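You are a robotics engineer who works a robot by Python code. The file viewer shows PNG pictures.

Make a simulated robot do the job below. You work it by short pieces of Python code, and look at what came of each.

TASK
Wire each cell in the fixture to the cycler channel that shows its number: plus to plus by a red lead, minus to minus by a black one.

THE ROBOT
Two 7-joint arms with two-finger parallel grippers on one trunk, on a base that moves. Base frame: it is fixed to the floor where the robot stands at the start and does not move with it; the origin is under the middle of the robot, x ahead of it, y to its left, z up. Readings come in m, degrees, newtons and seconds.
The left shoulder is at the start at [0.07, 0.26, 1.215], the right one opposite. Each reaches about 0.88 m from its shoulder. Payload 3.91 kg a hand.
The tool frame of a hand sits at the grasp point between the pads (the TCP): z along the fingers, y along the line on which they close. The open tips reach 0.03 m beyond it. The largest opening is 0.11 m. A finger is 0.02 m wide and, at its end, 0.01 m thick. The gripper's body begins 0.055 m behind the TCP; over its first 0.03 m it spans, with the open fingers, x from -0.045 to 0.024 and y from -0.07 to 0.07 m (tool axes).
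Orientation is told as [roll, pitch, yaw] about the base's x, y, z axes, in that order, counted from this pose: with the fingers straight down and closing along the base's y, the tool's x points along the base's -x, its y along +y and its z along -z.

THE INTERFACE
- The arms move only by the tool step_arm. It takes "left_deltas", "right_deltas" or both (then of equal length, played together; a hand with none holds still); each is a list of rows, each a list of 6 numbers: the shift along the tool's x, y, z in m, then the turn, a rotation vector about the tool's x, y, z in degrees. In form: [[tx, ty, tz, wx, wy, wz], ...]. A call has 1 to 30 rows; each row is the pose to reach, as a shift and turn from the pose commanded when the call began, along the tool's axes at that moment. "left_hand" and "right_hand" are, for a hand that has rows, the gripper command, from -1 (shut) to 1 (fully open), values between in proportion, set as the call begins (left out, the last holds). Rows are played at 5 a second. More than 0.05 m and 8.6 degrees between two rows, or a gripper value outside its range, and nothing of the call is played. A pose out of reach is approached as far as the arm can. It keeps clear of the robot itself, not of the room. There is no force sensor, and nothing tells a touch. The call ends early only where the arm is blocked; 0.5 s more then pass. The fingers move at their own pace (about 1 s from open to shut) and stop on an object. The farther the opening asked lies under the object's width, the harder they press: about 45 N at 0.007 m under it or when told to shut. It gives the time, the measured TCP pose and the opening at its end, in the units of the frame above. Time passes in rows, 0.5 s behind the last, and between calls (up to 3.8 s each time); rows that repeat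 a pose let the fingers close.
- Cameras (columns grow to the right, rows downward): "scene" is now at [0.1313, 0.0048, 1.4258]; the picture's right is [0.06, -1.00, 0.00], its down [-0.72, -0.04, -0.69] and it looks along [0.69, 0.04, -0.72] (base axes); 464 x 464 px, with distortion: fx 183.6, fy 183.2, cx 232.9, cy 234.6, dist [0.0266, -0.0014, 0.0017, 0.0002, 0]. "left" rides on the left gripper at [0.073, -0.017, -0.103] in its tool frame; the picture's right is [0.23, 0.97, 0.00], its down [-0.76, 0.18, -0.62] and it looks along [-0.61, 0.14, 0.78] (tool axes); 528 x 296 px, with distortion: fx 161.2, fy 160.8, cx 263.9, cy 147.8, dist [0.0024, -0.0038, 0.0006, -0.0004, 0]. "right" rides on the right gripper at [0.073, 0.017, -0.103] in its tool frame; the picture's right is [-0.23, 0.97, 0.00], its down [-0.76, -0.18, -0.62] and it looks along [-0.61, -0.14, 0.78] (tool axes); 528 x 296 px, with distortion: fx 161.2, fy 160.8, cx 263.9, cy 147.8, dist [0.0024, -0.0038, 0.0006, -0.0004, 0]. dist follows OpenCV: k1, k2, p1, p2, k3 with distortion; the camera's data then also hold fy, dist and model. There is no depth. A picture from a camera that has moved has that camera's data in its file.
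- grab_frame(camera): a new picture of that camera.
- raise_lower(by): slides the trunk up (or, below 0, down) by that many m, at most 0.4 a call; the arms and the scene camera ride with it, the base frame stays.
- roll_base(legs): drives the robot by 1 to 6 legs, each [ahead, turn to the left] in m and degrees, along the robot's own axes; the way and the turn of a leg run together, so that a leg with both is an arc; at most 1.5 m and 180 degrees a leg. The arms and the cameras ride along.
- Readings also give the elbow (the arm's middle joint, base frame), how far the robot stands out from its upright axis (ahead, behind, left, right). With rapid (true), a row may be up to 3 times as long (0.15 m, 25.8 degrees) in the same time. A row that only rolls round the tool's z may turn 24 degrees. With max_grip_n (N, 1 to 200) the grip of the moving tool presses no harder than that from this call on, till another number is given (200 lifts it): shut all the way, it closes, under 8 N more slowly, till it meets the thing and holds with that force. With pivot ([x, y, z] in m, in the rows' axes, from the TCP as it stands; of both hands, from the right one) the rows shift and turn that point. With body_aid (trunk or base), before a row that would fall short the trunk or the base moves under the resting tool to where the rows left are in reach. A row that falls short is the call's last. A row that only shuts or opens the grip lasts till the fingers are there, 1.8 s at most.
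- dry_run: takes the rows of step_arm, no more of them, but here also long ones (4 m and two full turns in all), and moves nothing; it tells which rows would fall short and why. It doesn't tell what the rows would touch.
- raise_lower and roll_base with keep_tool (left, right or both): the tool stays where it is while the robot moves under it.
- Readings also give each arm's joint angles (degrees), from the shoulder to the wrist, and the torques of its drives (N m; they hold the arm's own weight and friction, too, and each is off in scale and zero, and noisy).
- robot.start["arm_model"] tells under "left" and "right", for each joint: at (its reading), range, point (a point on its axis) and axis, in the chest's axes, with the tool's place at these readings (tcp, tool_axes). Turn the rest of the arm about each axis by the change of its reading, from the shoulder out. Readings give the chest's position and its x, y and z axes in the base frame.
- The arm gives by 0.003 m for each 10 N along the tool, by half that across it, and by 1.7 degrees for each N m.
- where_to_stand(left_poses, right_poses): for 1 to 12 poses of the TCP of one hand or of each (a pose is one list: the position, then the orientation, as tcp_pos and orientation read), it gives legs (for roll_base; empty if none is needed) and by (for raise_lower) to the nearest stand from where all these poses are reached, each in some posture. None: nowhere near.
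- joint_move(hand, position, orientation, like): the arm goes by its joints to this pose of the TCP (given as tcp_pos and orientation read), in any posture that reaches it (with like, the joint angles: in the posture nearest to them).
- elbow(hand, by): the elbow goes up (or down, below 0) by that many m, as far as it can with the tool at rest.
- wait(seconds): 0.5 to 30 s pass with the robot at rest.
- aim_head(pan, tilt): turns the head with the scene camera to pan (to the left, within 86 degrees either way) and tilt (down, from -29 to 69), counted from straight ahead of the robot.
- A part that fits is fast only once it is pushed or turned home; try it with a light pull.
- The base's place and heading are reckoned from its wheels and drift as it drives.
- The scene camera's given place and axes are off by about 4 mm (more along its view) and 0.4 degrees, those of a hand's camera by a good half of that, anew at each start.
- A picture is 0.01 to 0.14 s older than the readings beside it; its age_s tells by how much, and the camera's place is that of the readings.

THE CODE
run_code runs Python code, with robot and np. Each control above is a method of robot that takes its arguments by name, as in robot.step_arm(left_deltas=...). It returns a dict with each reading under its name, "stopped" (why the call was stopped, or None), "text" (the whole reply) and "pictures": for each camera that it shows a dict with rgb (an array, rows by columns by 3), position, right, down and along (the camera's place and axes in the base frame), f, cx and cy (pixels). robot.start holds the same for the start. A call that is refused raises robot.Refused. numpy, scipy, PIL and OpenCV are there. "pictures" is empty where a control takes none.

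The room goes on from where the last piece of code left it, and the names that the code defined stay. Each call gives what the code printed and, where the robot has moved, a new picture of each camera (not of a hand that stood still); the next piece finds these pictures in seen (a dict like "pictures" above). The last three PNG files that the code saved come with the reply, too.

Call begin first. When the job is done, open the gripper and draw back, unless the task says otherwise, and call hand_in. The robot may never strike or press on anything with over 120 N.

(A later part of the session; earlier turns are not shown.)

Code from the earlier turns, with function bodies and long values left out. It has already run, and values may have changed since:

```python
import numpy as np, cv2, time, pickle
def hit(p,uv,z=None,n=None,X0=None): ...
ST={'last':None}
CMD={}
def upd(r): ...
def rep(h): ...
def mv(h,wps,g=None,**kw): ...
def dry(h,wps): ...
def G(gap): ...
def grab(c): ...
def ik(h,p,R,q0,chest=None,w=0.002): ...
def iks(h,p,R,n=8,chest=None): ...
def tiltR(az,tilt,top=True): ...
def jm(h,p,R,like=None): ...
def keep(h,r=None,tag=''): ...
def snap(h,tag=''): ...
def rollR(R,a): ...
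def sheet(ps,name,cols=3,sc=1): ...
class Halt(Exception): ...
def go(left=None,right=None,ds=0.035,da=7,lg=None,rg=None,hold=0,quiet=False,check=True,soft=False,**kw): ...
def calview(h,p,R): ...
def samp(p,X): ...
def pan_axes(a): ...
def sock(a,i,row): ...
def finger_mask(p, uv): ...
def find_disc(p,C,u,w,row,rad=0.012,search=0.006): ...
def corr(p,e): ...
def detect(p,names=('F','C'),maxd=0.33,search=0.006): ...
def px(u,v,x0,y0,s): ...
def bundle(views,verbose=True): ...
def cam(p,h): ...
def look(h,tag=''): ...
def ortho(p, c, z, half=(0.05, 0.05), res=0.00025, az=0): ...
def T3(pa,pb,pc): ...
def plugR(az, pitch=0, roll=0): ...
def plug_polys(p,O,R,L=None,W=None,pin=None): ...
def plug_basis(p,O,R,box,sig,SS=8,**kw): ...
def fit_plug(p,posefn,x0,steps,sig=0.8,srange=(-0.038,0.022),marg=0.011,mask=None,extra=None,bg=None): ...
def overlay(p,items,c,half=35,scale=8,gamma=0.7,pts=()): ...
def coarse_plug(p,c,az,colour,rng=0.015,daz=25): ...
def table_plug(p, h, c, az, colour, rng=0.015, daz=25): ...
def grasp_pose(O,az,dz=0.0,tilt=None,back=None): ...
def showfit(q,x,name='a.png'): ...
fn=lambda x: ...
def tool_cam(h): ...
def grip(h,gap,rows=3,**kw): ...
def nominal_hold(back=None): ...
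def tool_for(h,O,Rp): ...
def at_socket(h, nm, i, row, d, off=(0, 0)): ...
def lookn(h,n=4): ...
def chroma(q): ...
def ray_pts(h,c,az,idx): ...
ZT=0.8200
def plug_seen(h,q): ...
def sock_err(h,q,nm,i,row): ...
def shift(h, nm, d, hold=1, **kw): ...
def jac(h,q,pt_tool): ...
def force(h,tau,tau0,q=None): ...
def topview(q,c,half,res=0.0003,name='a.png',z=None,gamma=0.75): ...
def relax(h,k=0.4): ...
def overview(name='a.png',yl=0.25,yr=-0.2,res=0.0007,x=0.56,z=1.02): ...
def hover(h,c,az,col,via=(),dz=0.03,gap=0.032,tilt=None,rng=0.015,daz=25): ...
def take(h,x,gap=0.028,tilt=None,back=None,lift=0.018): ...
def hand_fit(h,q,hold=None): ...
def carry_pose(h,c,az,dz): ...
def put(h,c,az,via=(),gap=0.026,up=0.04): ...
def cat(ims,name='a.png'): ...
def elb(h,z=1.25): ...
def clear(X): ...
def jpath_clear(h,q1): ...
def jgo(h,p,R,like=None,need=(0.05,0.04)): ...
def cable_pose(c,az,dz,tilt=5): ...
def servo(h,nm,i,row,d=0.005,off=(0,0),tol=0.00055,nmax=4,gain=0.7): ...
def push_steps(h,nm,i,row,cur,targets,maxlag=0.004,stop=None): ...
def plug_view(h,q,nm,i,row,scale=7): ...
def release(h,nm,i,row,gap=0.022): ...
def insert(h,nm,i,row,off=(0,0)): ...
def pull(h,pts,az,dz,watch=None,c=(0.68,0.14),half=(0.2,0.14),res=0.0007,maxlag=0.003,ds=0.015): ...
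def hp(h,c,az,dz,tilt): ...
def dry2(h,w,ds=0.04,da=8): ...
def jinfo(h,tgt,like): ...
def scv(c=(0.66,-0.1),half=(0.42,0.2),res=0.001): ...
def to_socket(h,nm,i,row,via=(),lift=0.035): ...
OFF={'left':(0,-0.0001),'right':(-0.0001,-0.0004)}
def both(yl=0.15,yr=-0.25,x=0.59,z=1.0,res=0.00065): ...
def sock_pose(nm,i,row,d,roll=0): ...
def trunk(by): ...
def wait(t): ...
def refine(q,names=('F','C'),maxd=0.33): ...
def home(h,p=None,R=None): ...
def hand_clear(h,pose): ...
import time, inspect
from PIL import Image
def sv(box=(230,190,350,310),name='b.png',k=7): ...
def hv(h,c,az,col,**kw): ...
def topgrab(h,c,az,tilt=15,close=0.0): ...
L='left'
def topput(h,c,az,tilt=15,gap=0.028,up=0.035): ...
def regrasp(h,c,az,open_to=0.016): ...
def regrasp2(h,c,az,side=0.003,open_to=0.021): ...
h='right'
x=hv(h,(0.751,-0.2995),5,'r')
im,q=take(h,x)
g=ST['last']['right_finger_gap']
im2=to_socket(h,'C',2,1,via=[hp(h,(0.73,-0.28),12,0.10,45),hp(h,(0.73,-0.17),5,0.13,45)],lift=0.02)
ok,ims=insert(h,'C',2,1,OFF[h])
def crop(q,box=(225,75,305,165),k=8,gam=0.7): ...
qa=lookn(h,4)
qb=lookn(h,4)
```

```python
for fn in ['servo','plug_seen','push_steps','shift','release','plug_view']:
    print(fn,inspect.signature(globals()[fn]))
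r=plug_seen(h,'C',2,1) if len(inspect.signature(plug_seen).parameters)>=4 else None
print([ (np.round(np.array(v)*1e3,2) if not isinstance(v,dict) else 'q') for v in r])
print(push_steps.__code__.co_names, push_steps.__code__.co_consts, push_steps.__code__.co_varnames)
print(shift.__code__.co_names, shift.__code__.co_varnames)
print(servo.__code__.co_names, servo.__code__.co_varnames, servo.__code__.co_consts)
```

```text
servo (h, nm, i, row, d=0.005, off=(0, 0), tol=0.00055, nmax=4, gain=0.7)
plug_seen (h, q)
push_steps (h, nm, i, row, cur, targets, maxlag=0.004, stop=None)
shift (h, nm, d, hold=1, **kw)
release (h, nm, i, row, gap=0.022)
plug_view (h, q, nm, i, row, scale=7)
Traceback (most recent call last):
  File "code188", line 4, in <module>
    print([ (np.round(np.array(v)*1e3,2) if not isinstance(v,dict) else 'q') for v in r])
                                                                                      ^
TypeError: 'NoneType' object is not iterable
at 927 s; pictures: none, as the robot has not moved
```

```python
q=look(h)
try:
    r=plug_seen(h,q); print(r)
except Exception as e: print('E',e)
import dis
dis.dis(push_steps)
dis.dis(shift)
dis.dis(plug_seen)
```

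```text
0053],
       [ 0.0763,  0.9971, -0.0009],
       [-0.0052,  0.0013,  1.    ]]))
 10           RESUME                   0

 11           LOAD_FAST                5 (targets)
              GET_ITER
      L1:     FOR_ITER               176 (to L4)
              STORE_FAST               8 (t)

 12           LOAD_GLOBAL              1 (shift + NULL)
              LOAD_FAST_LOAD_FAST      1 (h, nm)
              LOAD_FAST_LOAD_FAST     72 (cur, t)
              BINARY_OP               10 (-)
              LOAD_CONST               1 (0)
              LOAD_CONST               1 (0)
              BUILD_TUPLE              3
              LOAD_CONST               2 (1)
              LOAD_CONST               3 (False)
              LOAD_CONST               4 (0.003)
              LOAD_CONST               5 (True)
              LOAD_CONST               6 (('hold', 'check', 'ds', 'soft'))
              CALL_KW                  7
              STORE_FAST_LOAD_FAST   152 (r, t)
              STORE_FAST               4 (cur)

 13           LOAD_GLOBAL              3 (refine + NULL)
              LOAD_GLOBAL              5 (look + NULL)
              LOAD_FAST                0 (h)
              CALL                     1
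              LOAD_CONST               7 (0.28)
              LOAD_CONST               8 (('maxd',))
              CALL_KW                  2
              UNPACK_SEQUENCE          2
              STORE_FAST_STORE_FAST  171 (q, det)
              LOAD_GLOBAL              7 (sock_err + NULL)
              LOAD_FAST_LOAD_FAST     10 (h, q)
              LOAD_FAST_LOAD_FAST     18 (nm, i)
              LOAD_FAST                3 (row)
              CALL                     5
              UNPACK_SEQUENCE          2
              STORE_FAST_STORE_FAST  205 (e, an)
              LOAD_FAST               12 (e)
              LOAD_CONST               1 (0)
              BINARY_SUBSCR
              LOAD_FAST                4 (cur)
              BINARY_OP               10 (-)
              STORE_FAST              14 (lag)

 14           LOAD_GLOBAL              9 (print + NULL)
              LOAD_CONST               9 ('  cmd %.1f')
              LOAD_FAST                8 (t)
              LOAD_CONST              10 (1000.0)
              BINARY_OP                5 (*)
              BINARY_OP                6 (%)
              LOAD_CONST              11 ('seen')
              LOAD_FAST               12 (e)
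              LOAD_CONST              10 (1000.0)
              BINARY_OP                5 (*)
              LOAD_ATTR               11 (round + NULL|self)
              LOAD_CONST               2 (1)
              CALL                     1
              LOAD_CONST              12 ('lag %.1f')
              LOAD_FAST               14 (lag)
              LOAD_CONST              10 (1000.0)
              BINARY_OP                5 (*)
              BINARY_OP                6 (%)
              LOAD_FAST               13 (an)
              LOAD_ATTR               11 (round + NULL|self)
              LOAD_CONST               2 (1)
              CALL                     1
              LOAD_GLOBAL             13 (len + NULL)
              LOAD_FAST               11 (det)
              CALL                     1
              CALL                     6
              POP_TOP

 15           LOAD_FAST_LOAD_FAST    230 (lag, maxlag)
              COMPARE_OP             148 (bool(>))
              POP_JUMP_IF_TRUE        34 (to L3)
              LOAD_FAST                9 (r)
              LOAD_CONST              13 ('stopped')
              BINARY_SUBSCR
              TO_BOOL
              POP_JUMP_IF_TRUE        24 (to L3)
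              LOAD_FAST                7 (stop)
              TO_BOOL
              POP_JUMP_IF_TRUE         2 (to L2)
              JUMP_BACKWARD          161 (to L1)
      L2:     LOAD_FAST                7 (stop)
              PUSH_NULL
              LOAD_FAST_LOAD_FAST    206 (e, lag)
              CALL                     2
              TO_BOOL
              POP_JUMP_IF_TRUE         2 (to L3)
              JUMP_BACKWARD          176 (to L1)
      L3:     POP_TOP
              JUMP_FORWARD             2 (to L5)

 11   L4:     END_FOR
              POP_TOP

 16   L5:     LOAD_FAST_CHECK         10 (q)
              LOAD_FAST_CHECK         12 (e)
              LOAD_FAST                4 (cur)
              BUILD_TUPLE              3
              RETURN_VALUE
  9           RESUME                   0

 11           LOAD_GLOBAL              1 (pan_axes + NULL)
              LOAD_GLOBAL              2 (PAN)
              LOAD_FAST                1 (nm)
              BINARY_SUBSCR
              CALL                     1
              UNPACK_SEQUENCE          3
              STORE_FAST_STORE_FAST   86 (n, u)
              STORE_FAST               7 (w)
              LOAD_GLOBAL              4 (CMD)
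              LOAD_FAST                0 (h)
              BINARY_SUBSCR
              UNPACK_SEQUENCE          2
              STORE_FAST_STORE_FAST  137 (p, R)

 12           LOAD_GLOBAL              7 (mv + NULL)
              LOAD_FAST_LOAD_FAST      8 (h, p)
              LOAD_FAST_LOAD_FAST     82 (n, d)
              LOAD_CONST               1 (0)
              BINARY_SUBSCR
              BINARY_OP                5 (*)
              BINARY_OP                0 (+)
              LOAD_FAST_LOAD_FAST     98 (u, d)
              LOAD_CONST               2 (1)
              BINARY_SUBSCR
              BINARY_OP                5 (*)
              BINARY_OP                0 (+)
              LOAD_FAST_LOAD_FAST    114 (w, d)
              LOAD_CONST               3 (2)
              BINARY_SUBSCR
              BINARY_OP                5 (*)
              BINARY_OP                0 (+)
              LOAD_FAST                9 (R)
              BUILD_TUPLE              2
              BUILD_LIST               1
              BUILD_TUPLE              2
              LOAD_FAST                3 (hold)
              LOAD_CONST               4 (True)
              LOAD_CONST               5 (('hold', 'quiet'))
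              BUILD_CONST_KEY_MAP      2
              LOAD_FAST                4 (kw)
              DICT_MERGE               1
              CALL_FUNCTION_EX         1
              RETURN_VALUE
  3           RESUME                   0

  4           LOAD_GLOBAL              1 (camR + NULL)
              LOAD_FAST                1 (q)
              CALL                     1
              LOAD_ATTR                2 (T)
              LOAD_GLOBAL              1 (camR + NULL)
              LOAD_GLOBAL              4 (TC)
              LOAD_FAST                0 (h)
              BINARY_SUBSCR
              CALL                     1
              BINARY_OP                4 (@)
              STORE_FAST_LOAD_FAST    33 (Rt, q)
              LOAD_CONST               1 ('position')
              BINARY_SUBSCR
              LOAD_FAST                2 (Rt)
              LOAD_GLOBAL              4 (TC)
              LOAD_FAST                0 (h)
              BINARY_SUBSCR
              LOAD_CONST               1 ('position')
              BINARY_SUBSCR
              BINARY_OP                4 (@)
              BINARY_OP               10 (-)
              STORE_FAST               3 (pt)

  5           LOAD_FAST_LOAD_FAST     50 (pt, Rt)
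              LOAD_GLOBAL              6 (HOLD)
              LOAD_FAST                0 (h)
              BINARY_SUBSCR
              LOAD_CONST               2 (0)
              BINARY_SUBSCR
              BINARY_OP                4 (@)
              BINARY_OP                0 (+)
              LOAD_FAST                2 (Rt)
              LOAD_GLOBAL              6 (HOLD)
              LOAD_FAST                0 (h)
              BINARY_SUBSCR
              LOAD_CONST               3 (1)
              BINARY_SUBSCR
              BINARY_OP                4 (@)
              BUILD_TUPLE              2
              RETURN_VALUE
at 927 s; pictures: none, as the robot has not moved
```

```python
def seen_now(h,nm,i,row):
    q,det=refine(look(h),maxd=0.28); e,an=sock_err(h,q,nm,i,row)
    print('seen',(e*1e3).round(2),an.round(2),len(det)); return e,q
e,q=seen_now(h,'C',2,1)
for k in range(3):
    tgt=np.array([-0.0115,-0.0001,-0.0002])
    d=tgt-e
    if np.abs(d[1:]).max()<0.0004 and abs(d[0])<0.0008: break
    shift(h,'C',d*(1.0 if k==0 else 0.7),hold=2,check=False)
    e,q=seen_now(h,'C',2,1)
qa=lookn(h,3)
grip(h,0.0,4); rep(h)
e,q=seen_now(h,'C',2,1)
qb=lookn(h,3)
Image.fromarray(np.hstack([crop(qa),crop(qb)])).save('a.png')
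```

```text
seen [-13.33   0.7    0.23] [-0.24 -0.28] 4
seen [-14.49  -1.01  -0.86] [-0.27 -0.3 ] 4
seen [-16.83  -1.04   0.39] [-0.25 -0.24] 4
seen [-20.23   0.55   0.57] [-0.24 -0.25] 1
right [ 0.7982 -0.1315  0.9475] [   0.    45.1 -175.5] gap 0.0108 err mm [-0.   0.5 -0.7] [ 0.  -0.1  0.2] q [86.7, 18.0, -113.0, 81.4, -38.9, -37.4, -39.5]
seen [-20.48   0.13   0.8 ] [-0.18  0.16] 2
at 931 s; pictures: scene, right, a.png
```

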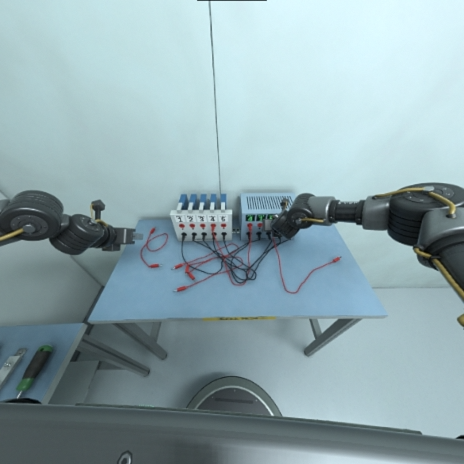

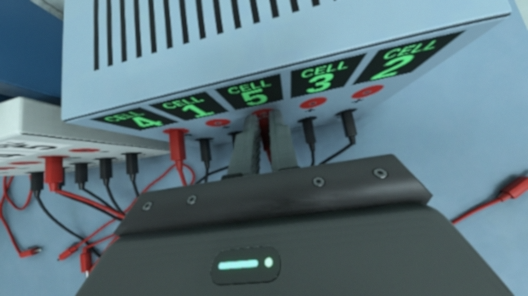

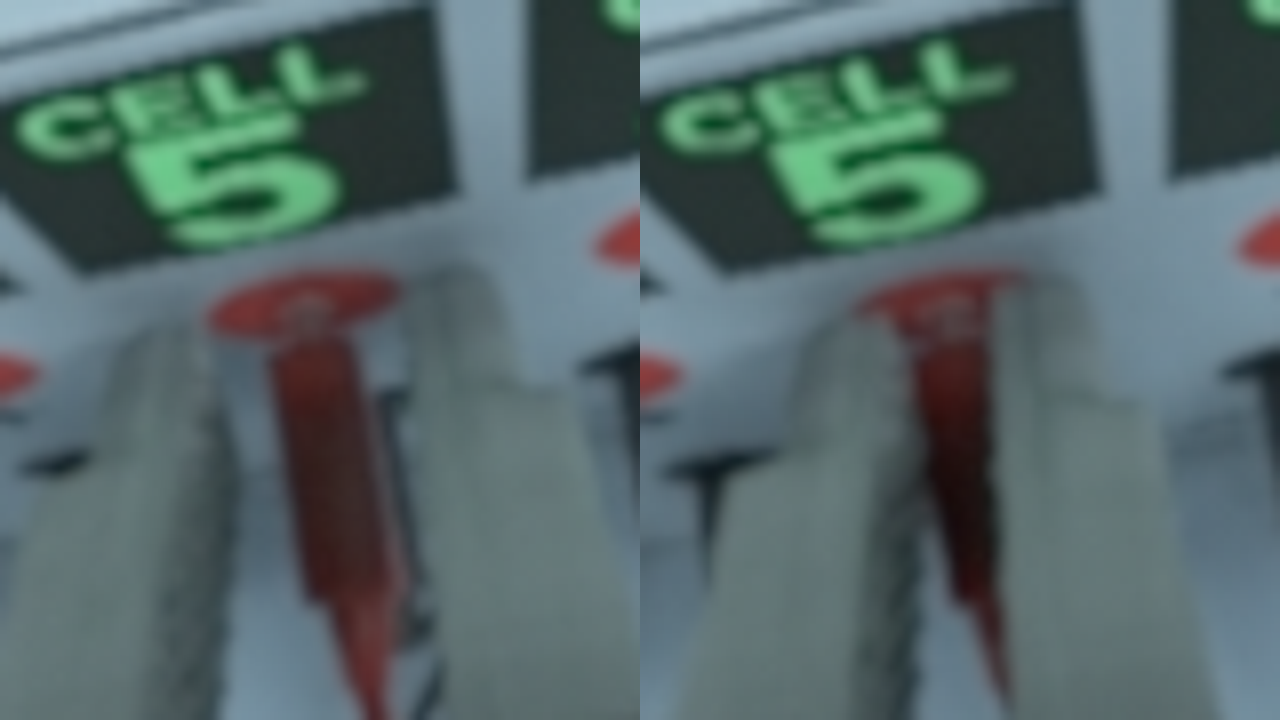

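```python
grip(h,0.022,4)
def centre(h,nm,i,row,depth,lat=(-0.0001,-0.0002),n=4):
    e,q=seen_now(h,nm,i,row)
    for k in range(n):
        d=np.array([e[0]-depth,lat[0]-e[1],lat[1]-e[2]])
        if np.abs(d[1:]).max()<0.00045 and abs(d[0])<0.0008: break
        g=np.array([1.0,0.6,0.6]) if k==0 else np.array([0.7,0.5,0.5])
        shift(h,nm,d*g,hold=2,check=False)
        e,q=seen_now(h,nm,i,row)
    return e
e=centre(h,'C',2,1,-0.0112)
qa=lookn(h,3)
grip(h,0.0,4); rep(h)
e,q=seen_now(h,'C',2,1)
qb=lookn(h,3)
Image.fromarray(np.hstack([crop(qa),crop(qb)])).save('a.png')
```

```text
seen [-20.76   0.16  -0.06] [-0.24  0.15] 1
seen [-10.28   0.65   1.05] [-0.31  0.21] 4
seen [-10.95   0.29   0.52] [-0.25  0.24] 4
seen [-11.    -0.38  -0.04] [-0.33  0.21] 4
right [ 0.7908 -0.1314  0.9477] [   0.1   45.1 -175.5] gap 0.0108 err mm [1.4 0.5 0.6] [-0.1 -0.1  0.1] q [87.7, 18.3, -114.2, 84.0, -39.5, -38.4, -37.2]
seen [-11.18  -0.42  -0.36] [-0.36  0.21] 4
at 936 s; pictures: scene, right, a.png
```

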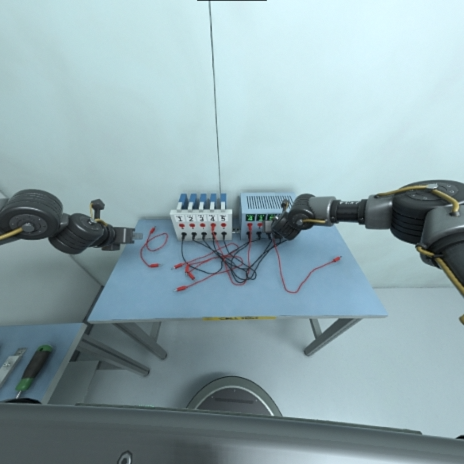

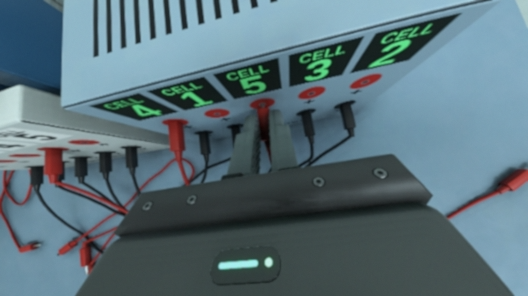

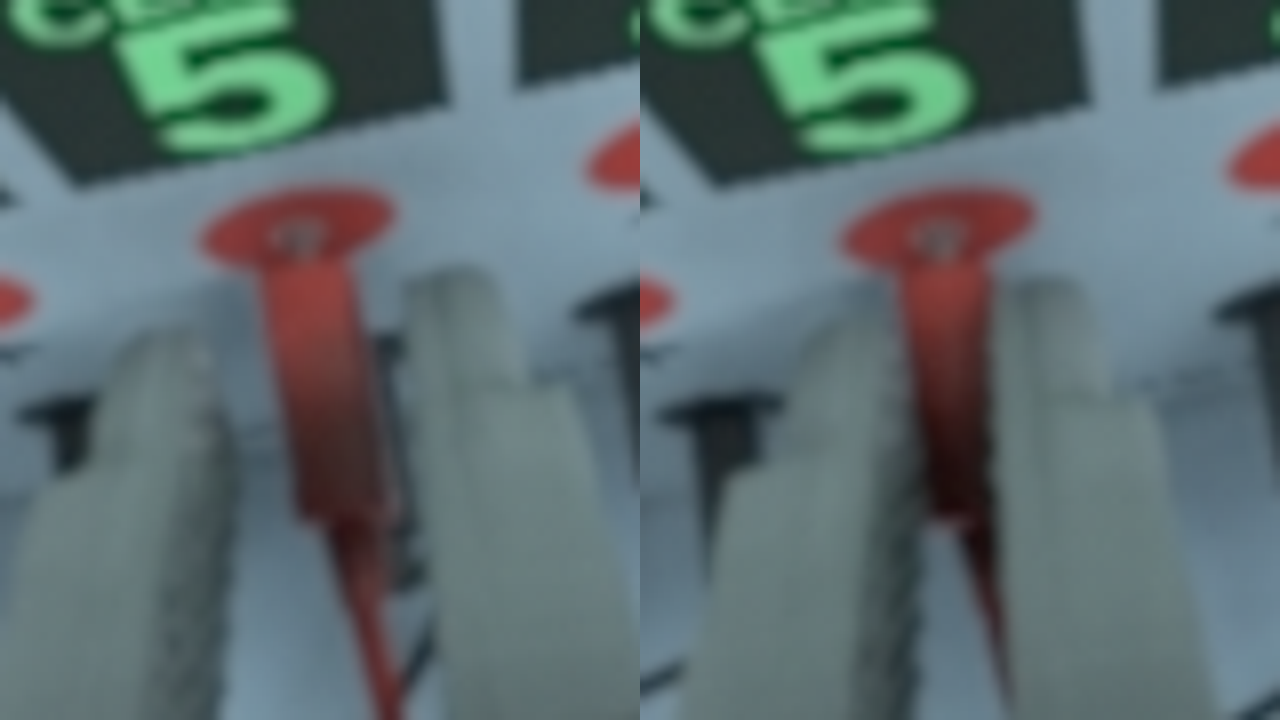

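```python
q,e,cur=push_steps(h,'C',2,1,-0.0098,(-0.013,-0.016,-0.018,-0.0195,-0.021,-0.0225,-0.024),maxlag=0.0092,stop=lambda e,lag:(e[0]<-0.016 and lag>0.0062))
qb=lookn(h,3); rep(h)
Image.fromarray(crop(qb)).save('a.png')
shift(h,'C',(cur-e[0]+0.0003,0,0),hold=1,check=False); cur2=e[0]-0.0003
e2,q=seen_now(h,'C',2,1)
```

```text
cmd -13.0 seen [-11.4  -0.5  -0.4] lag 1.6 [-0.4 -0.3] 4
  cmd -16.0 seen [-12.4  -0.4  -0.4] lag 3.6 [-0.  -0.5] 4
  cmd -18.0 seen [-15.3  -0.3  -0.4] lag 2.7 [ 0.  -0.4] 4
  cmd -19.5 seen [-16.9  -0.4  -0.3] lag 2.6 [ 0.  -0.5] 3
  cmd -21.0 seen [-17.2  -0.4  -0.4] lag 3.8 [-0.  -0.6] 3
  cmd -22.5 seen [-17.2  -0.4  -0.3] lag 5.3 [-0.1 -0.7] 3
  cmd -24.0 seen [-17.2  -0.4  -0.4] lag 6.8 [-0.1 -0.7] 3
right [ 0.7961 -0.1321  0.9472] [   0.1   44.3 -175.6] gap 0.0107 err mm [-7.5 -1.3  0.1] [-0.1  0.7 -0. ] q [87.5, 17.2, -113.8, 80.8, -40.1, -35.8, -38.0]
seen [-17.21  -0.38  -0.38] [-0.02 -0.31] 3
at 940 s; pictures: scene, right, a.png
```

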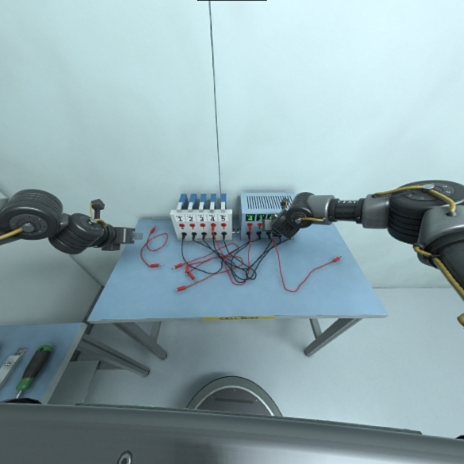

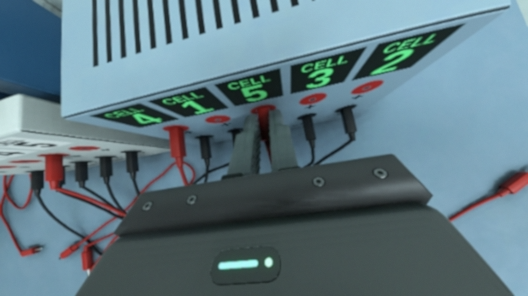

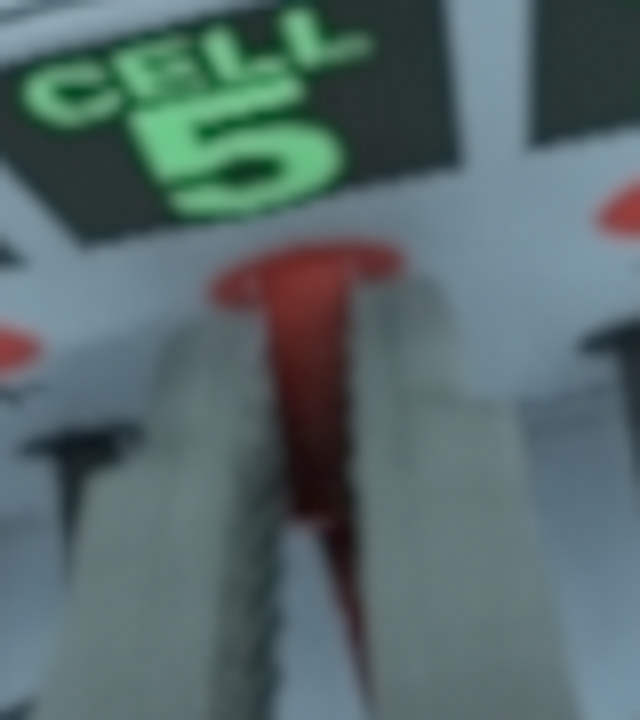

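```python
def finish(h,nm,i,row,cur,e):
    q,e1,cur=push_steps(h,nm,i,row,cur,(e[0]+0.0022,e[0]-0.0003),maxlag=0.02)
    r=release(h,nm,i,row)
    return r,e1
r,e1=finish(h,'C',2,1,cur2,e2)
print(type(r))
q,det=refine(look(h),maxd=0.28)
im=plug_view(h,q,'C',2,1); cat([im])
```

```text
cmd -15.0 seen [-17.2  -0.4  -0.3] lag -2.2 [-0.   0.1] 3
  cmd -17.5 seen [-17.1  -0.4  -0.4] lag 0.4 [-0.   0.1] 3
<class 'dict'>
at 944 s; pictures: scene, right, a.png
```

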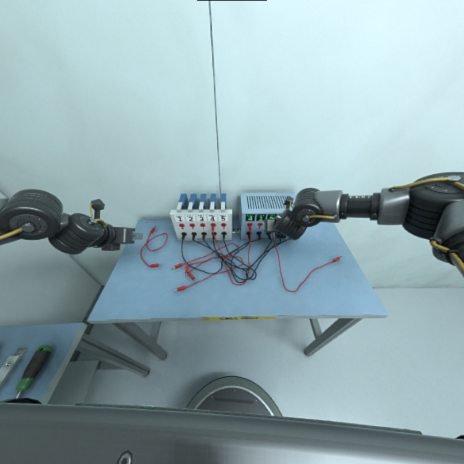

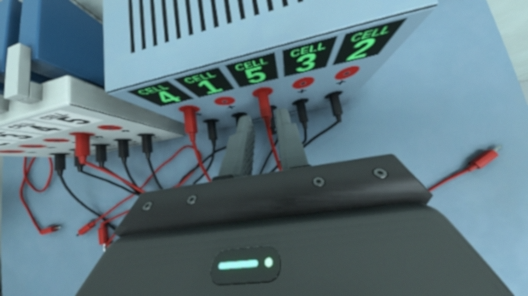

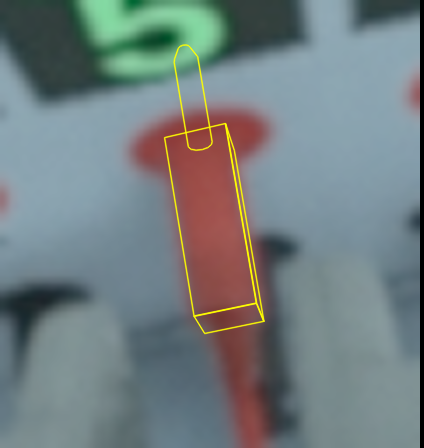

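```python
s=grab('scene'); print(hit(s,(339,258),ZT+0.005))
O=np.array([0.735,-0.435,ZT+0.005])
via=[hp(h,(0.73,-0.17),4,0.17,45),hp(h,(0.73,-0.36),-25,0.12,45)]
print(dry(h,via+[grasp_pose(O,-60,0.03),grasp_pose(O,-60,0.0)]))
x=hv(h,(0.735,-0.435),-60,'r',via=via,rng=0.025)
rep(h)
```

```text
[ 0.7402 -0.4365  0.825 ]
every row is in reach
plug at [  0.7355  -0.4328 -60.9956] res 12.1 match 0.93
right [ 0.7182 -0.4073  0.878 ] [ -0.3  44.8 119.6] gap 0.0315 err mm [ 0.  -0.9 -0.2] [ 0.2 -0.1 -0.1] q [81.7, 25.0, -118.3, 71.8, -74.9, -39.6, 25.5]
at 947 s; pictures: scene, right, b.png, a.png
```

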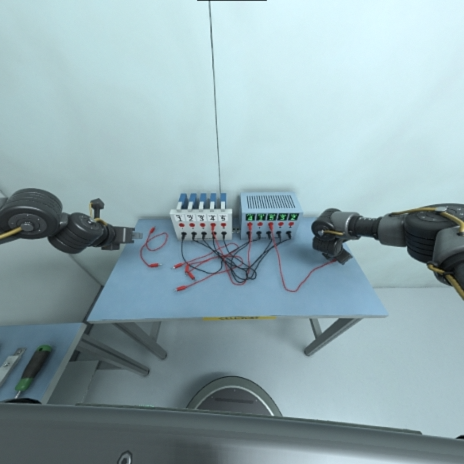

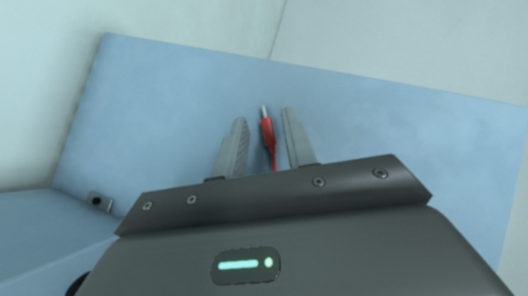

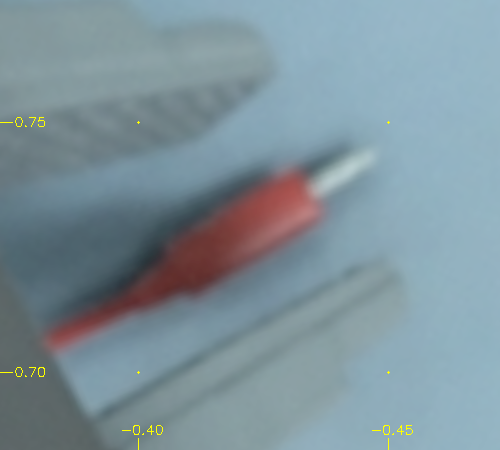

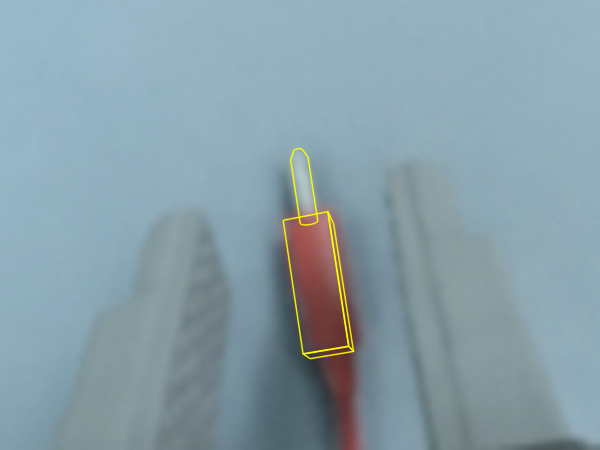

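```python
im,q=take(h,x)
g=ST['last']['right_finger_gap']; assert 0.009<g<0.0125
via=[hp(h,(0.72,-0.40),-40,0.08,45),hp(h,(0.66,-0.30),0,0.2,45),hp(h,(0.64,-0.12),20,0.28,45),hp(h,(0.68,0.03),15,0.24,45)]
print(dry(h,via))
im2=to_socket(h,'F',4,1,via=via,lift=0.02)
print(ST['last']['right_elbow'])
cat([im,im2])
```

```text
gap 0.0108 0.0108 touch mm 0.4 1.1 in hand (along, left) mm [ 1.2 -0.2] res 7.2
every row is in reach
right [0.753  0.0748 0.9484] [   0.1   45.  -175.3] gap 0.0107 err mm [-1.1  0.5  1.1] [-0.1 -0.   0.4] q [87.7, -13.1, -117.0, 64.0, -52.5, -34.2, -17.8]
in hand now [ 1.  -1.2]
[0.5238, -0.148, 1.2481]
at 959 s; pictures: scene, right, a.png
```

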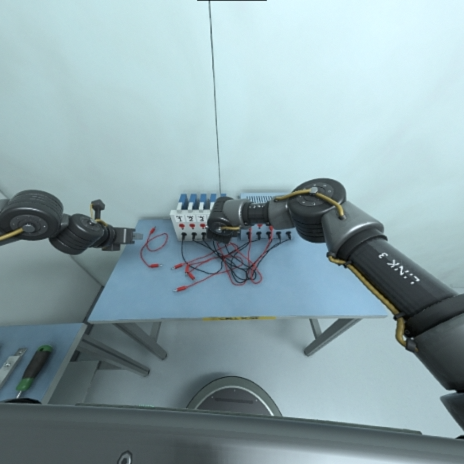

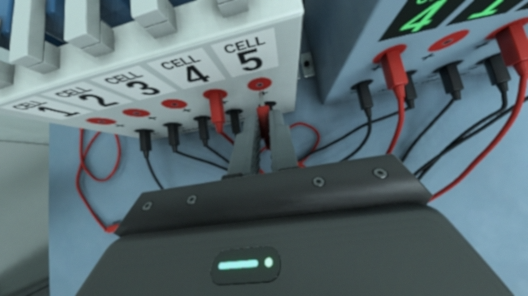

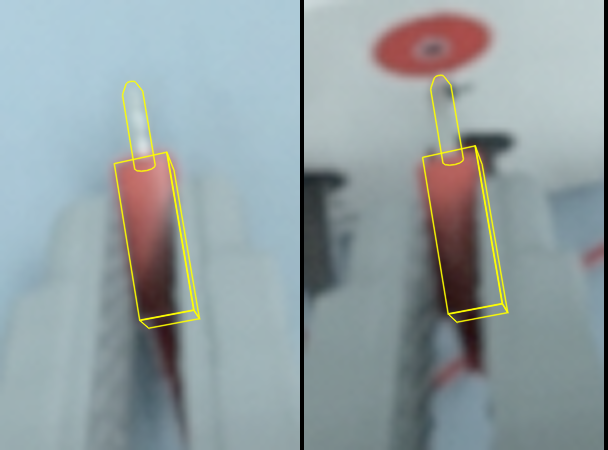

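```python
ok,ims=insert(h,'F',4,1,OFF[h]); print(ok); cat(ims)
```

```text
gap,right,up mm [ 7.46 -0.68  0.14] ang [-0.3 -0. ] discs 6
  gap,right,up mm [ 5.52  0.38 -0.55] ang [-0.2 -0. ] discs 6
  cmd -2.0 seen [-1.5 -0.7 -1.4] lag 0.5 [-0.2  0.1] 5
  cmd -5.0 seen [-4.  -0.1 -0.5] lag 1.0 [-0.3  0.3] 5
  cmd -8.0 seen [-5.7 -0.1 -0.6] lag 2.3 [-0.2  0. ] 5
  cmd -14.0 seen [-11.   -0.1  -0.5] lag 3.0 [-0.2 -0.1] 3
  cmd -19.0 seen [-14.7  -0.2  -0.5] lag 4.3 [-0.2 -0.1] 3
  cmd -21.5 seen [-17.5   0.6  -0.3] lag 4.0 [-0.1 -0.1] 0
  cmd -23.0 seen [-16.    1.    0.2] lag 7.0 [-0.1 -0.4] 0
  cmd -24.5 seen [-16.    1.    0.2] lag 8.5 [-0.1 -0.4] 0
  cmd -26.0 seen [-17.    0.5  -0.8] lag 9.0 [-0.1 -0.4] 0
  cmd -14.8 seen [-17.2  -0.1  -0.5] lag -2.4 [-0.1  0.5] 2
  cmd -17.3 seen [-17.2  -0.1  -0.5] lag 0.1 [-0.1  0.5] 2
seated F 4 1
True
at 970 s; pictures: scene, right, a.png
```

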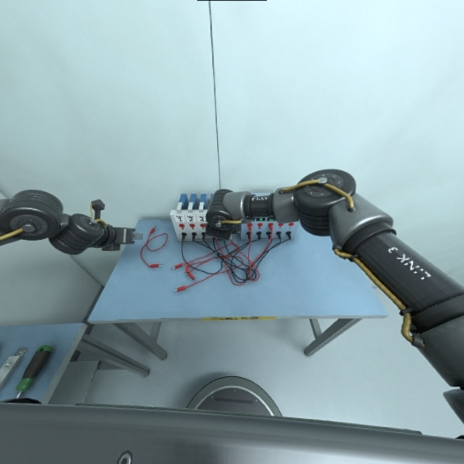

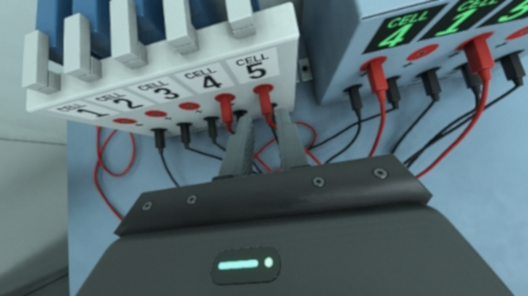

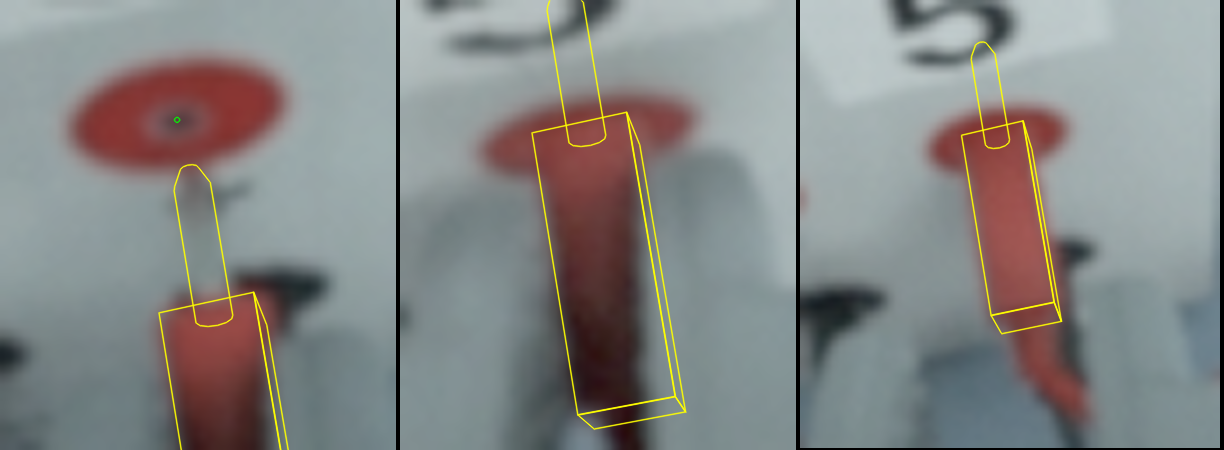

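```python
mv(h,[hp(h,(0.68,0.03),10,0.22,45),hp(h,(0.66,-0.15),15,0.22,45),hp(h,(0.64,-0.33),10,0.18,42)],g=G(0.06),quiet=True)
rep(h)
mv(L,[hp(L,(0.62,0.25),-10,0.12,35)],g=G(0.1),hold=1)
q2=lookn(L,3)
t=topview(q2,(0.65,0.20),(0.15,0.13),0.00033,'a.png')
mv(L,[hp(L,(0.66,0.08),-20,0.16,32)],hold=1)
q3=lookn(L,3)
t=topview(q3,(0.69,0.06),(0.16,0.13),0.00033,'b.png')
```

```text
right [ 0.607  -0.3387  1.0298] [   0.2   42.1 -170. ] gap 0.0597 err mm [ 0.  -2.4 -0.3] [-0.1 -0.1 -0.1] q [100.5, 64.2, -113.4, 130.2, -46.8, -37.9, -47.2]
left [0.5936 0.2508 0.9737] [  0.2  35.  170.1] gap 0.1005 err mm [ 0.2 -3.1  0.3] [-0.2  0.  -0. ] q [79.6, 47.3, -92.2, 128.4, -71.6, -44.1, -26.2]
left [0.6361 0.0856 1.0144] [  0.1  32.2 160.2] gap 0.1005 err mm [ 0.2 -2.3 -0.3] [-0.1 -0.2  0.1] q [94.1, 20.4, -101.3, 114.1, -69.1, -31.1, -19.5]
at 977 s; pictures: scene, right, left, a.png, b.png
```

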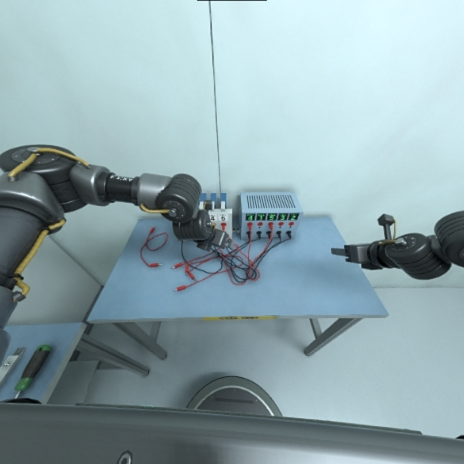

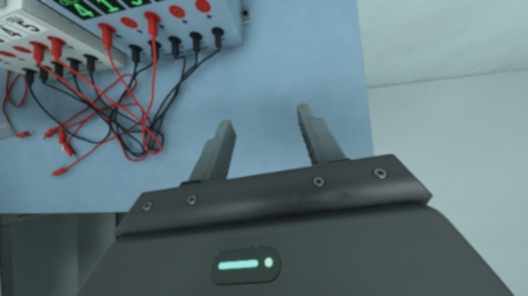

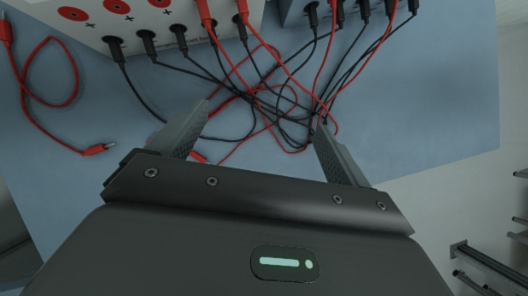

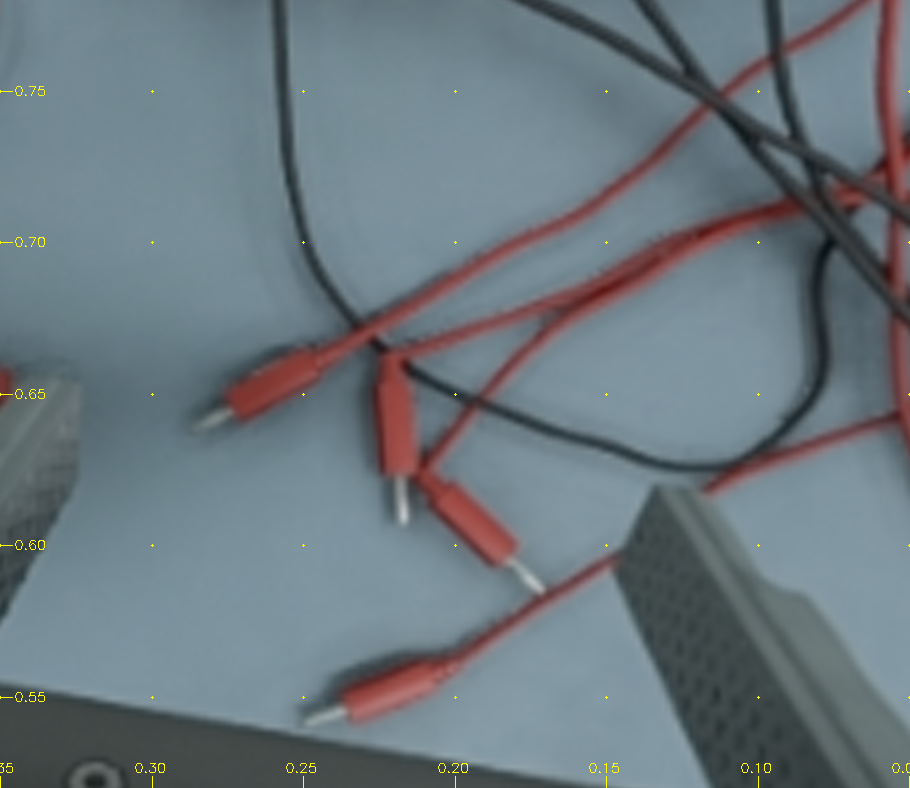

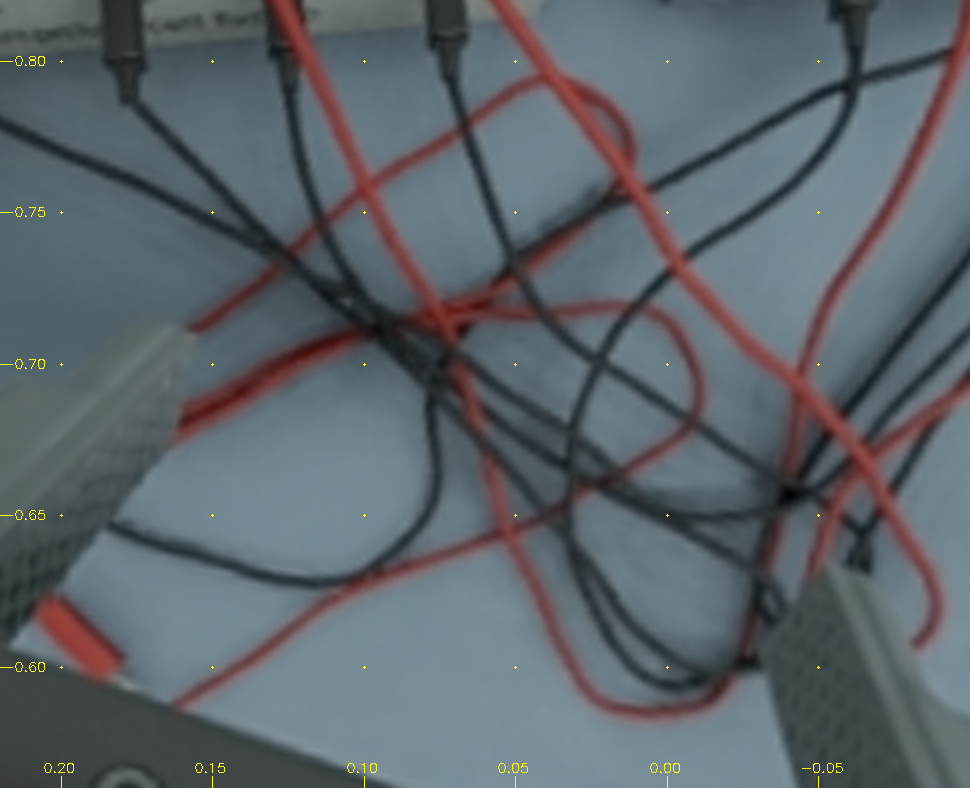

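```python
c=(0.551,0.2215)
w=[cable_pose((0.58,0.18),-50,0.10,20),cable_pose(c,-72,0.05,15),cable_pose(c,-72,0.025,15)]
w2=[cable_pose(c,-72,0.0,15),cable_pose((0.53,0.32),-72,0.04,15),cable_pose((0.51,0.42),-72,0.12,25),cable_pose((0.52,0.43),-70,0.25,45),cable_pose((0.54,0.40),-65,0.4,65)]
print(dry(L,w+w2))
mv(L,w,g=G(0.03),hold=1)
q2=look(L)
t=topview(q2,(0.555,0.215),(0.06,0.05),0.0002,'a.png')
```

```text
every row is in reach
left [0.5485 0.2275 0.8746] [  0.   15.  108.1] gap 0.0302 err mm [-0.1 -1.4 -2. ] [-0.  -0.   0.1] q [80.5, 43.3, -108.5, 111.7, -53.6, -13.6, -99.1]
at 980 s; pictures: scene, left, a.png
```

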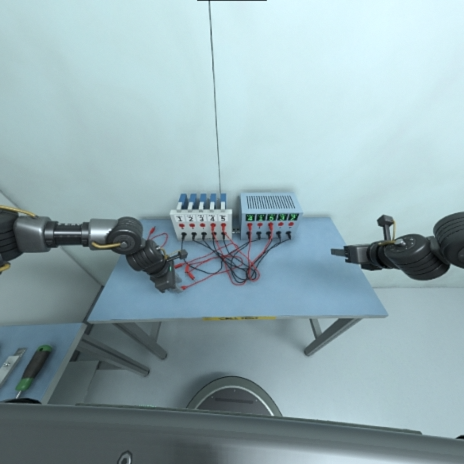

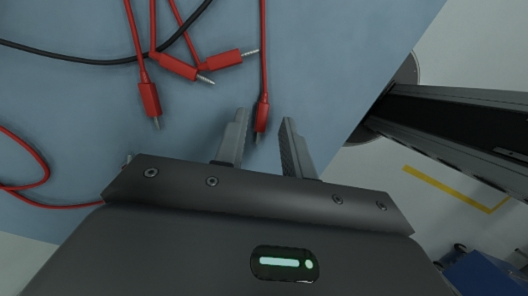

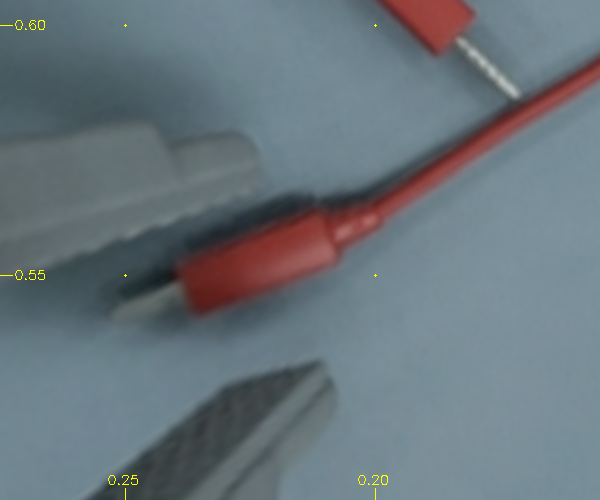

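```python
c=(0.5522,0.2232)
topgrab(L,c,-71,15)
g=ST['last']['left_finger_gap']; assert 0.009<g<0.013
B=(130,205,280,315)
ims=[]
def stage(h,ws,B,k=4,maxerr=0.006,ds=0.015):
    ims=[]
    for w in ws:
        mv(h,w,ds=ds,hold=1,quiet=True)
        err=np.array(ST['last'][h+'_tcp_pos'])-CMD[h][0]
        print('err',(err*1e3).round(1),'gap',ST['last'][h+'_finger_gap'])
        ims.append(sv(B,None,k))
        if np.linalg.norm(err)>maxerr: break
    return ims
ims=stage(L,[[cable_pose(c,-71,0.015,15),cable_pose((0.53,0.32),-72,0.03,15)],[cable_pose((0.51,0.41),-72,0.06,20)],[cable_pose((0.51,0.43),-72,0.17,35)]],B,k=3)
Image.fromarray(np.hstack(ims)).save('a.png')
```

```text
left [0.55   0.2298 0.8524] [  0.   15.1 108.9] gap 0.0111 err mm [ 0.3 -0.7  0.3] [-0.1 -0.  -0.1] q [77.6, 42.7, -108.8, 108.9, -51.2, -14.7, -101.2]
err [-1.8  0.5 -1. ] gap 0.0111
err [-2.5 -0.7  0.5] gap 0.0111
err [-1.9  0.3  1.2] gap 0.0111
at 989 s; pictures: scene, left, a.png
```

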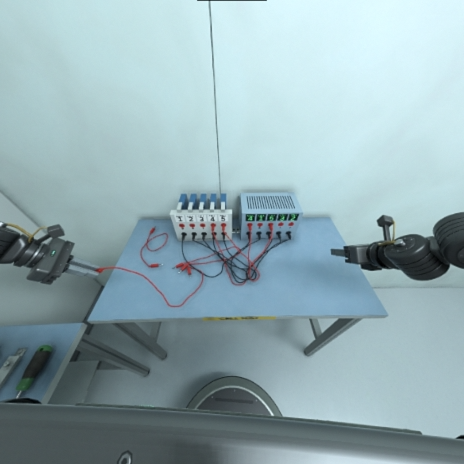

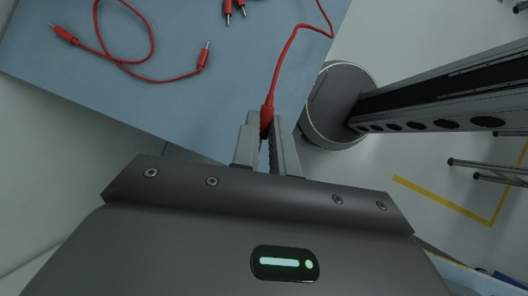

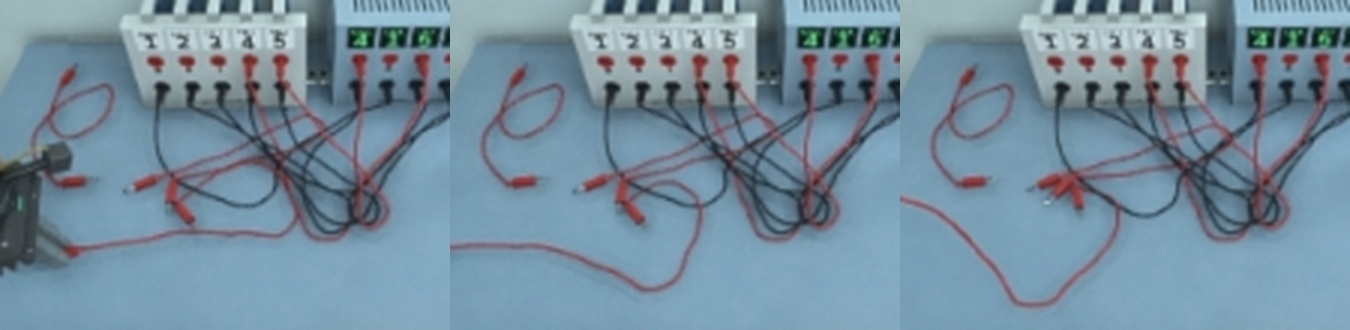

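```python
ws=[[cable_pose((0.53,0.32),-70,0.30,55),cable_pose((0.56,0.22),-70,0.40,68)],[cable_pose((0.58,0.19),-70,0.47,74)]]
print(dry(L,ws[0]+ws[1]))
ims=stage(L,ws,(140,205,250,315),k=5)
Image.fromarray(np.hstack(ims)).save('a.png')
rep(L)
```

```text
every row is in reach
err [-0.8 -1.4 -1.7] gap 0.0111
err [-0.1 -1.6 -0.9] gap 0.0111
left [0.57   0.2155 1.307 ] [ -0.8  74.2 109.1] gap 0.0111 err mm [-0.1 -1.6 -0.9] [-0.1 -0.3 -0.1] q [100.9, 71.8, -80.8, 124.7, -26.2, 21.2, -81.2]
at 996 s; pictures: scene, left, a.png
```

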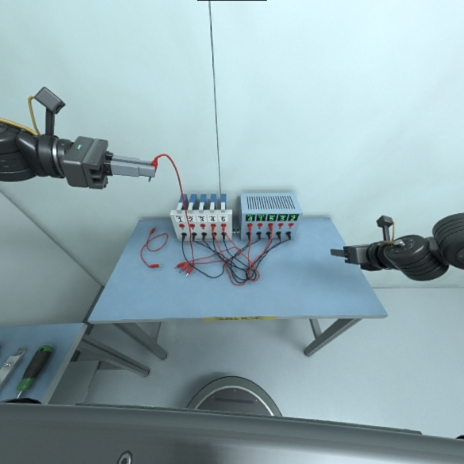

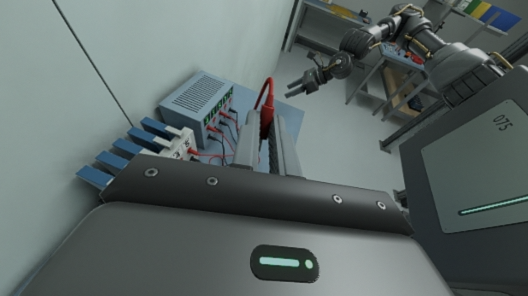

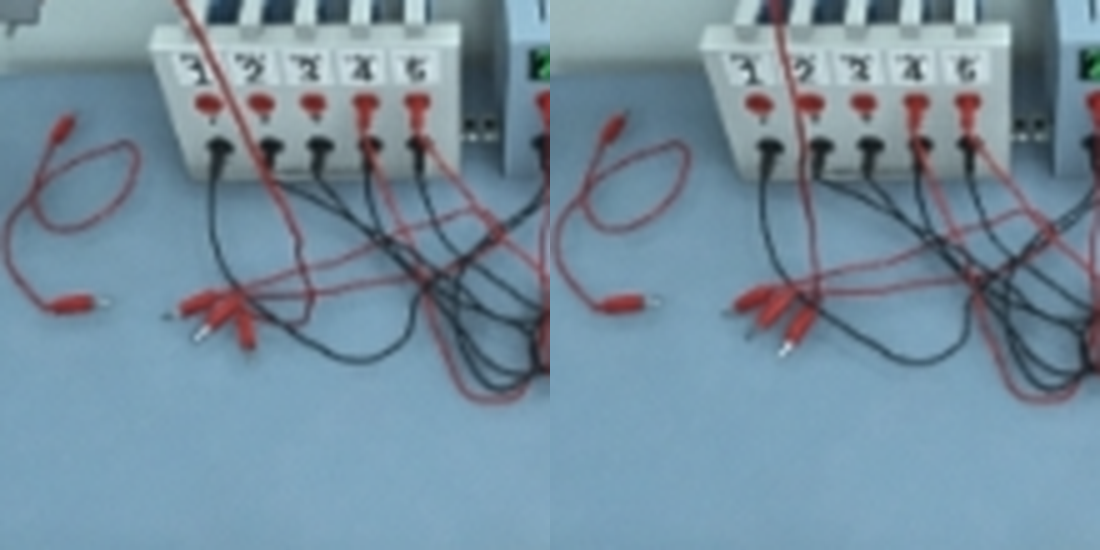

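```python
ims=[]
trunk(0.05); ims.append(sv((140,215,250,325),None,5))
trunk(0.06); ims.append(sv((140,215,250,325),None,5))
Image.fromarray(np.hstack(ims)).save('a.png'); rep(L)
```

```text
trunk [0.0916, -0.0003, 1.329] None
trunk [0.0908, -0.0015, 1.3869] None
left [0.5698 0.2151 1.4166] [ -0.6  74.3 109.3] gap 0.0111 err mm [0. 0. 0.] [0. 0. 0.] q [101.9, 71.9, -81.7, 124.8, -26.0, 21.3, -80.9]
at 1000 s; pictures: scene, right, left, a.png
```

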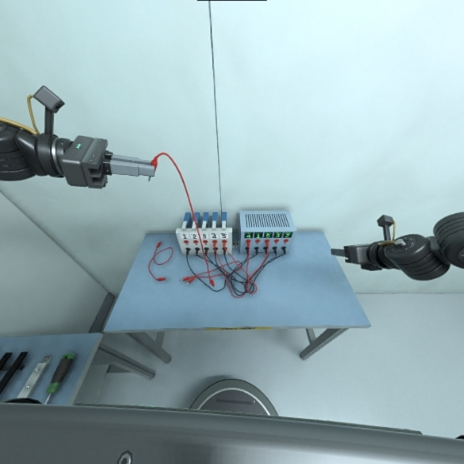

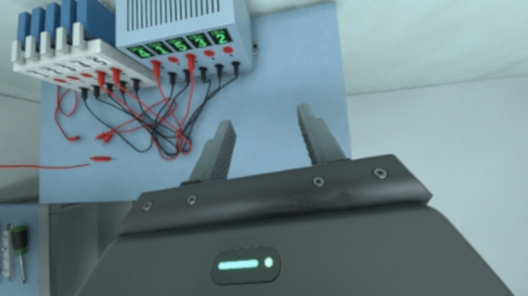

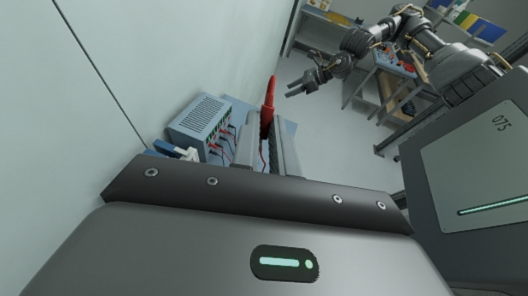

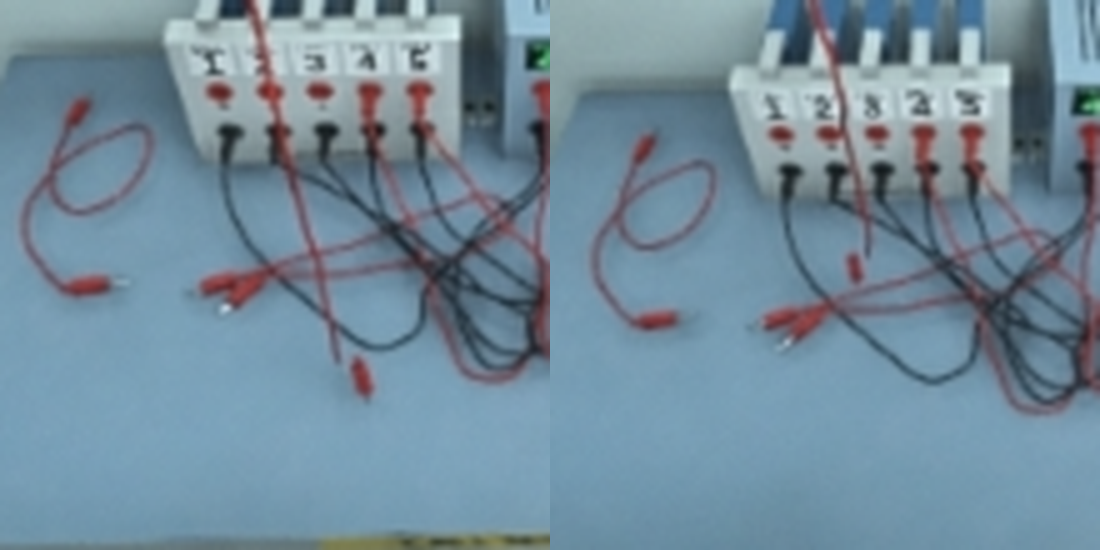

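```python
w=[cable_pose((0.56,0.08),-80,0.58,74),cable_pose((0.565,-0.10),-90,0.58,74)]
print(dry(L,w))
mv(L,w,ds=0.008,da=2,hold=2)
wait(8)
s=grab('scene'); qr=look('right')
a=np.array(Image.fromarray(s['rgb'][260:330,245:315]).resize((560,560),Image.LANCZOS))
b=np.array(Image.fromarray(qr['rgb'][110:250,110:250]).resize((560,560),Image.LANCZOS))
Image.fromarray(np.hstack([a,b])).save('a.png')
```

```text
every row is in reach
left [ 0.5657 -0.0711  1.4171] [ 0.8 74.  91.2] gap 0.0111 err mm [ 0.7  0.1 -0.8] [-0.   0.2  0.4] q [99.6, 28.3, -83.3, 112.2, -21.9, 9.0, -79.7]
at 1023 s; pictures: scene, left, a.png
```

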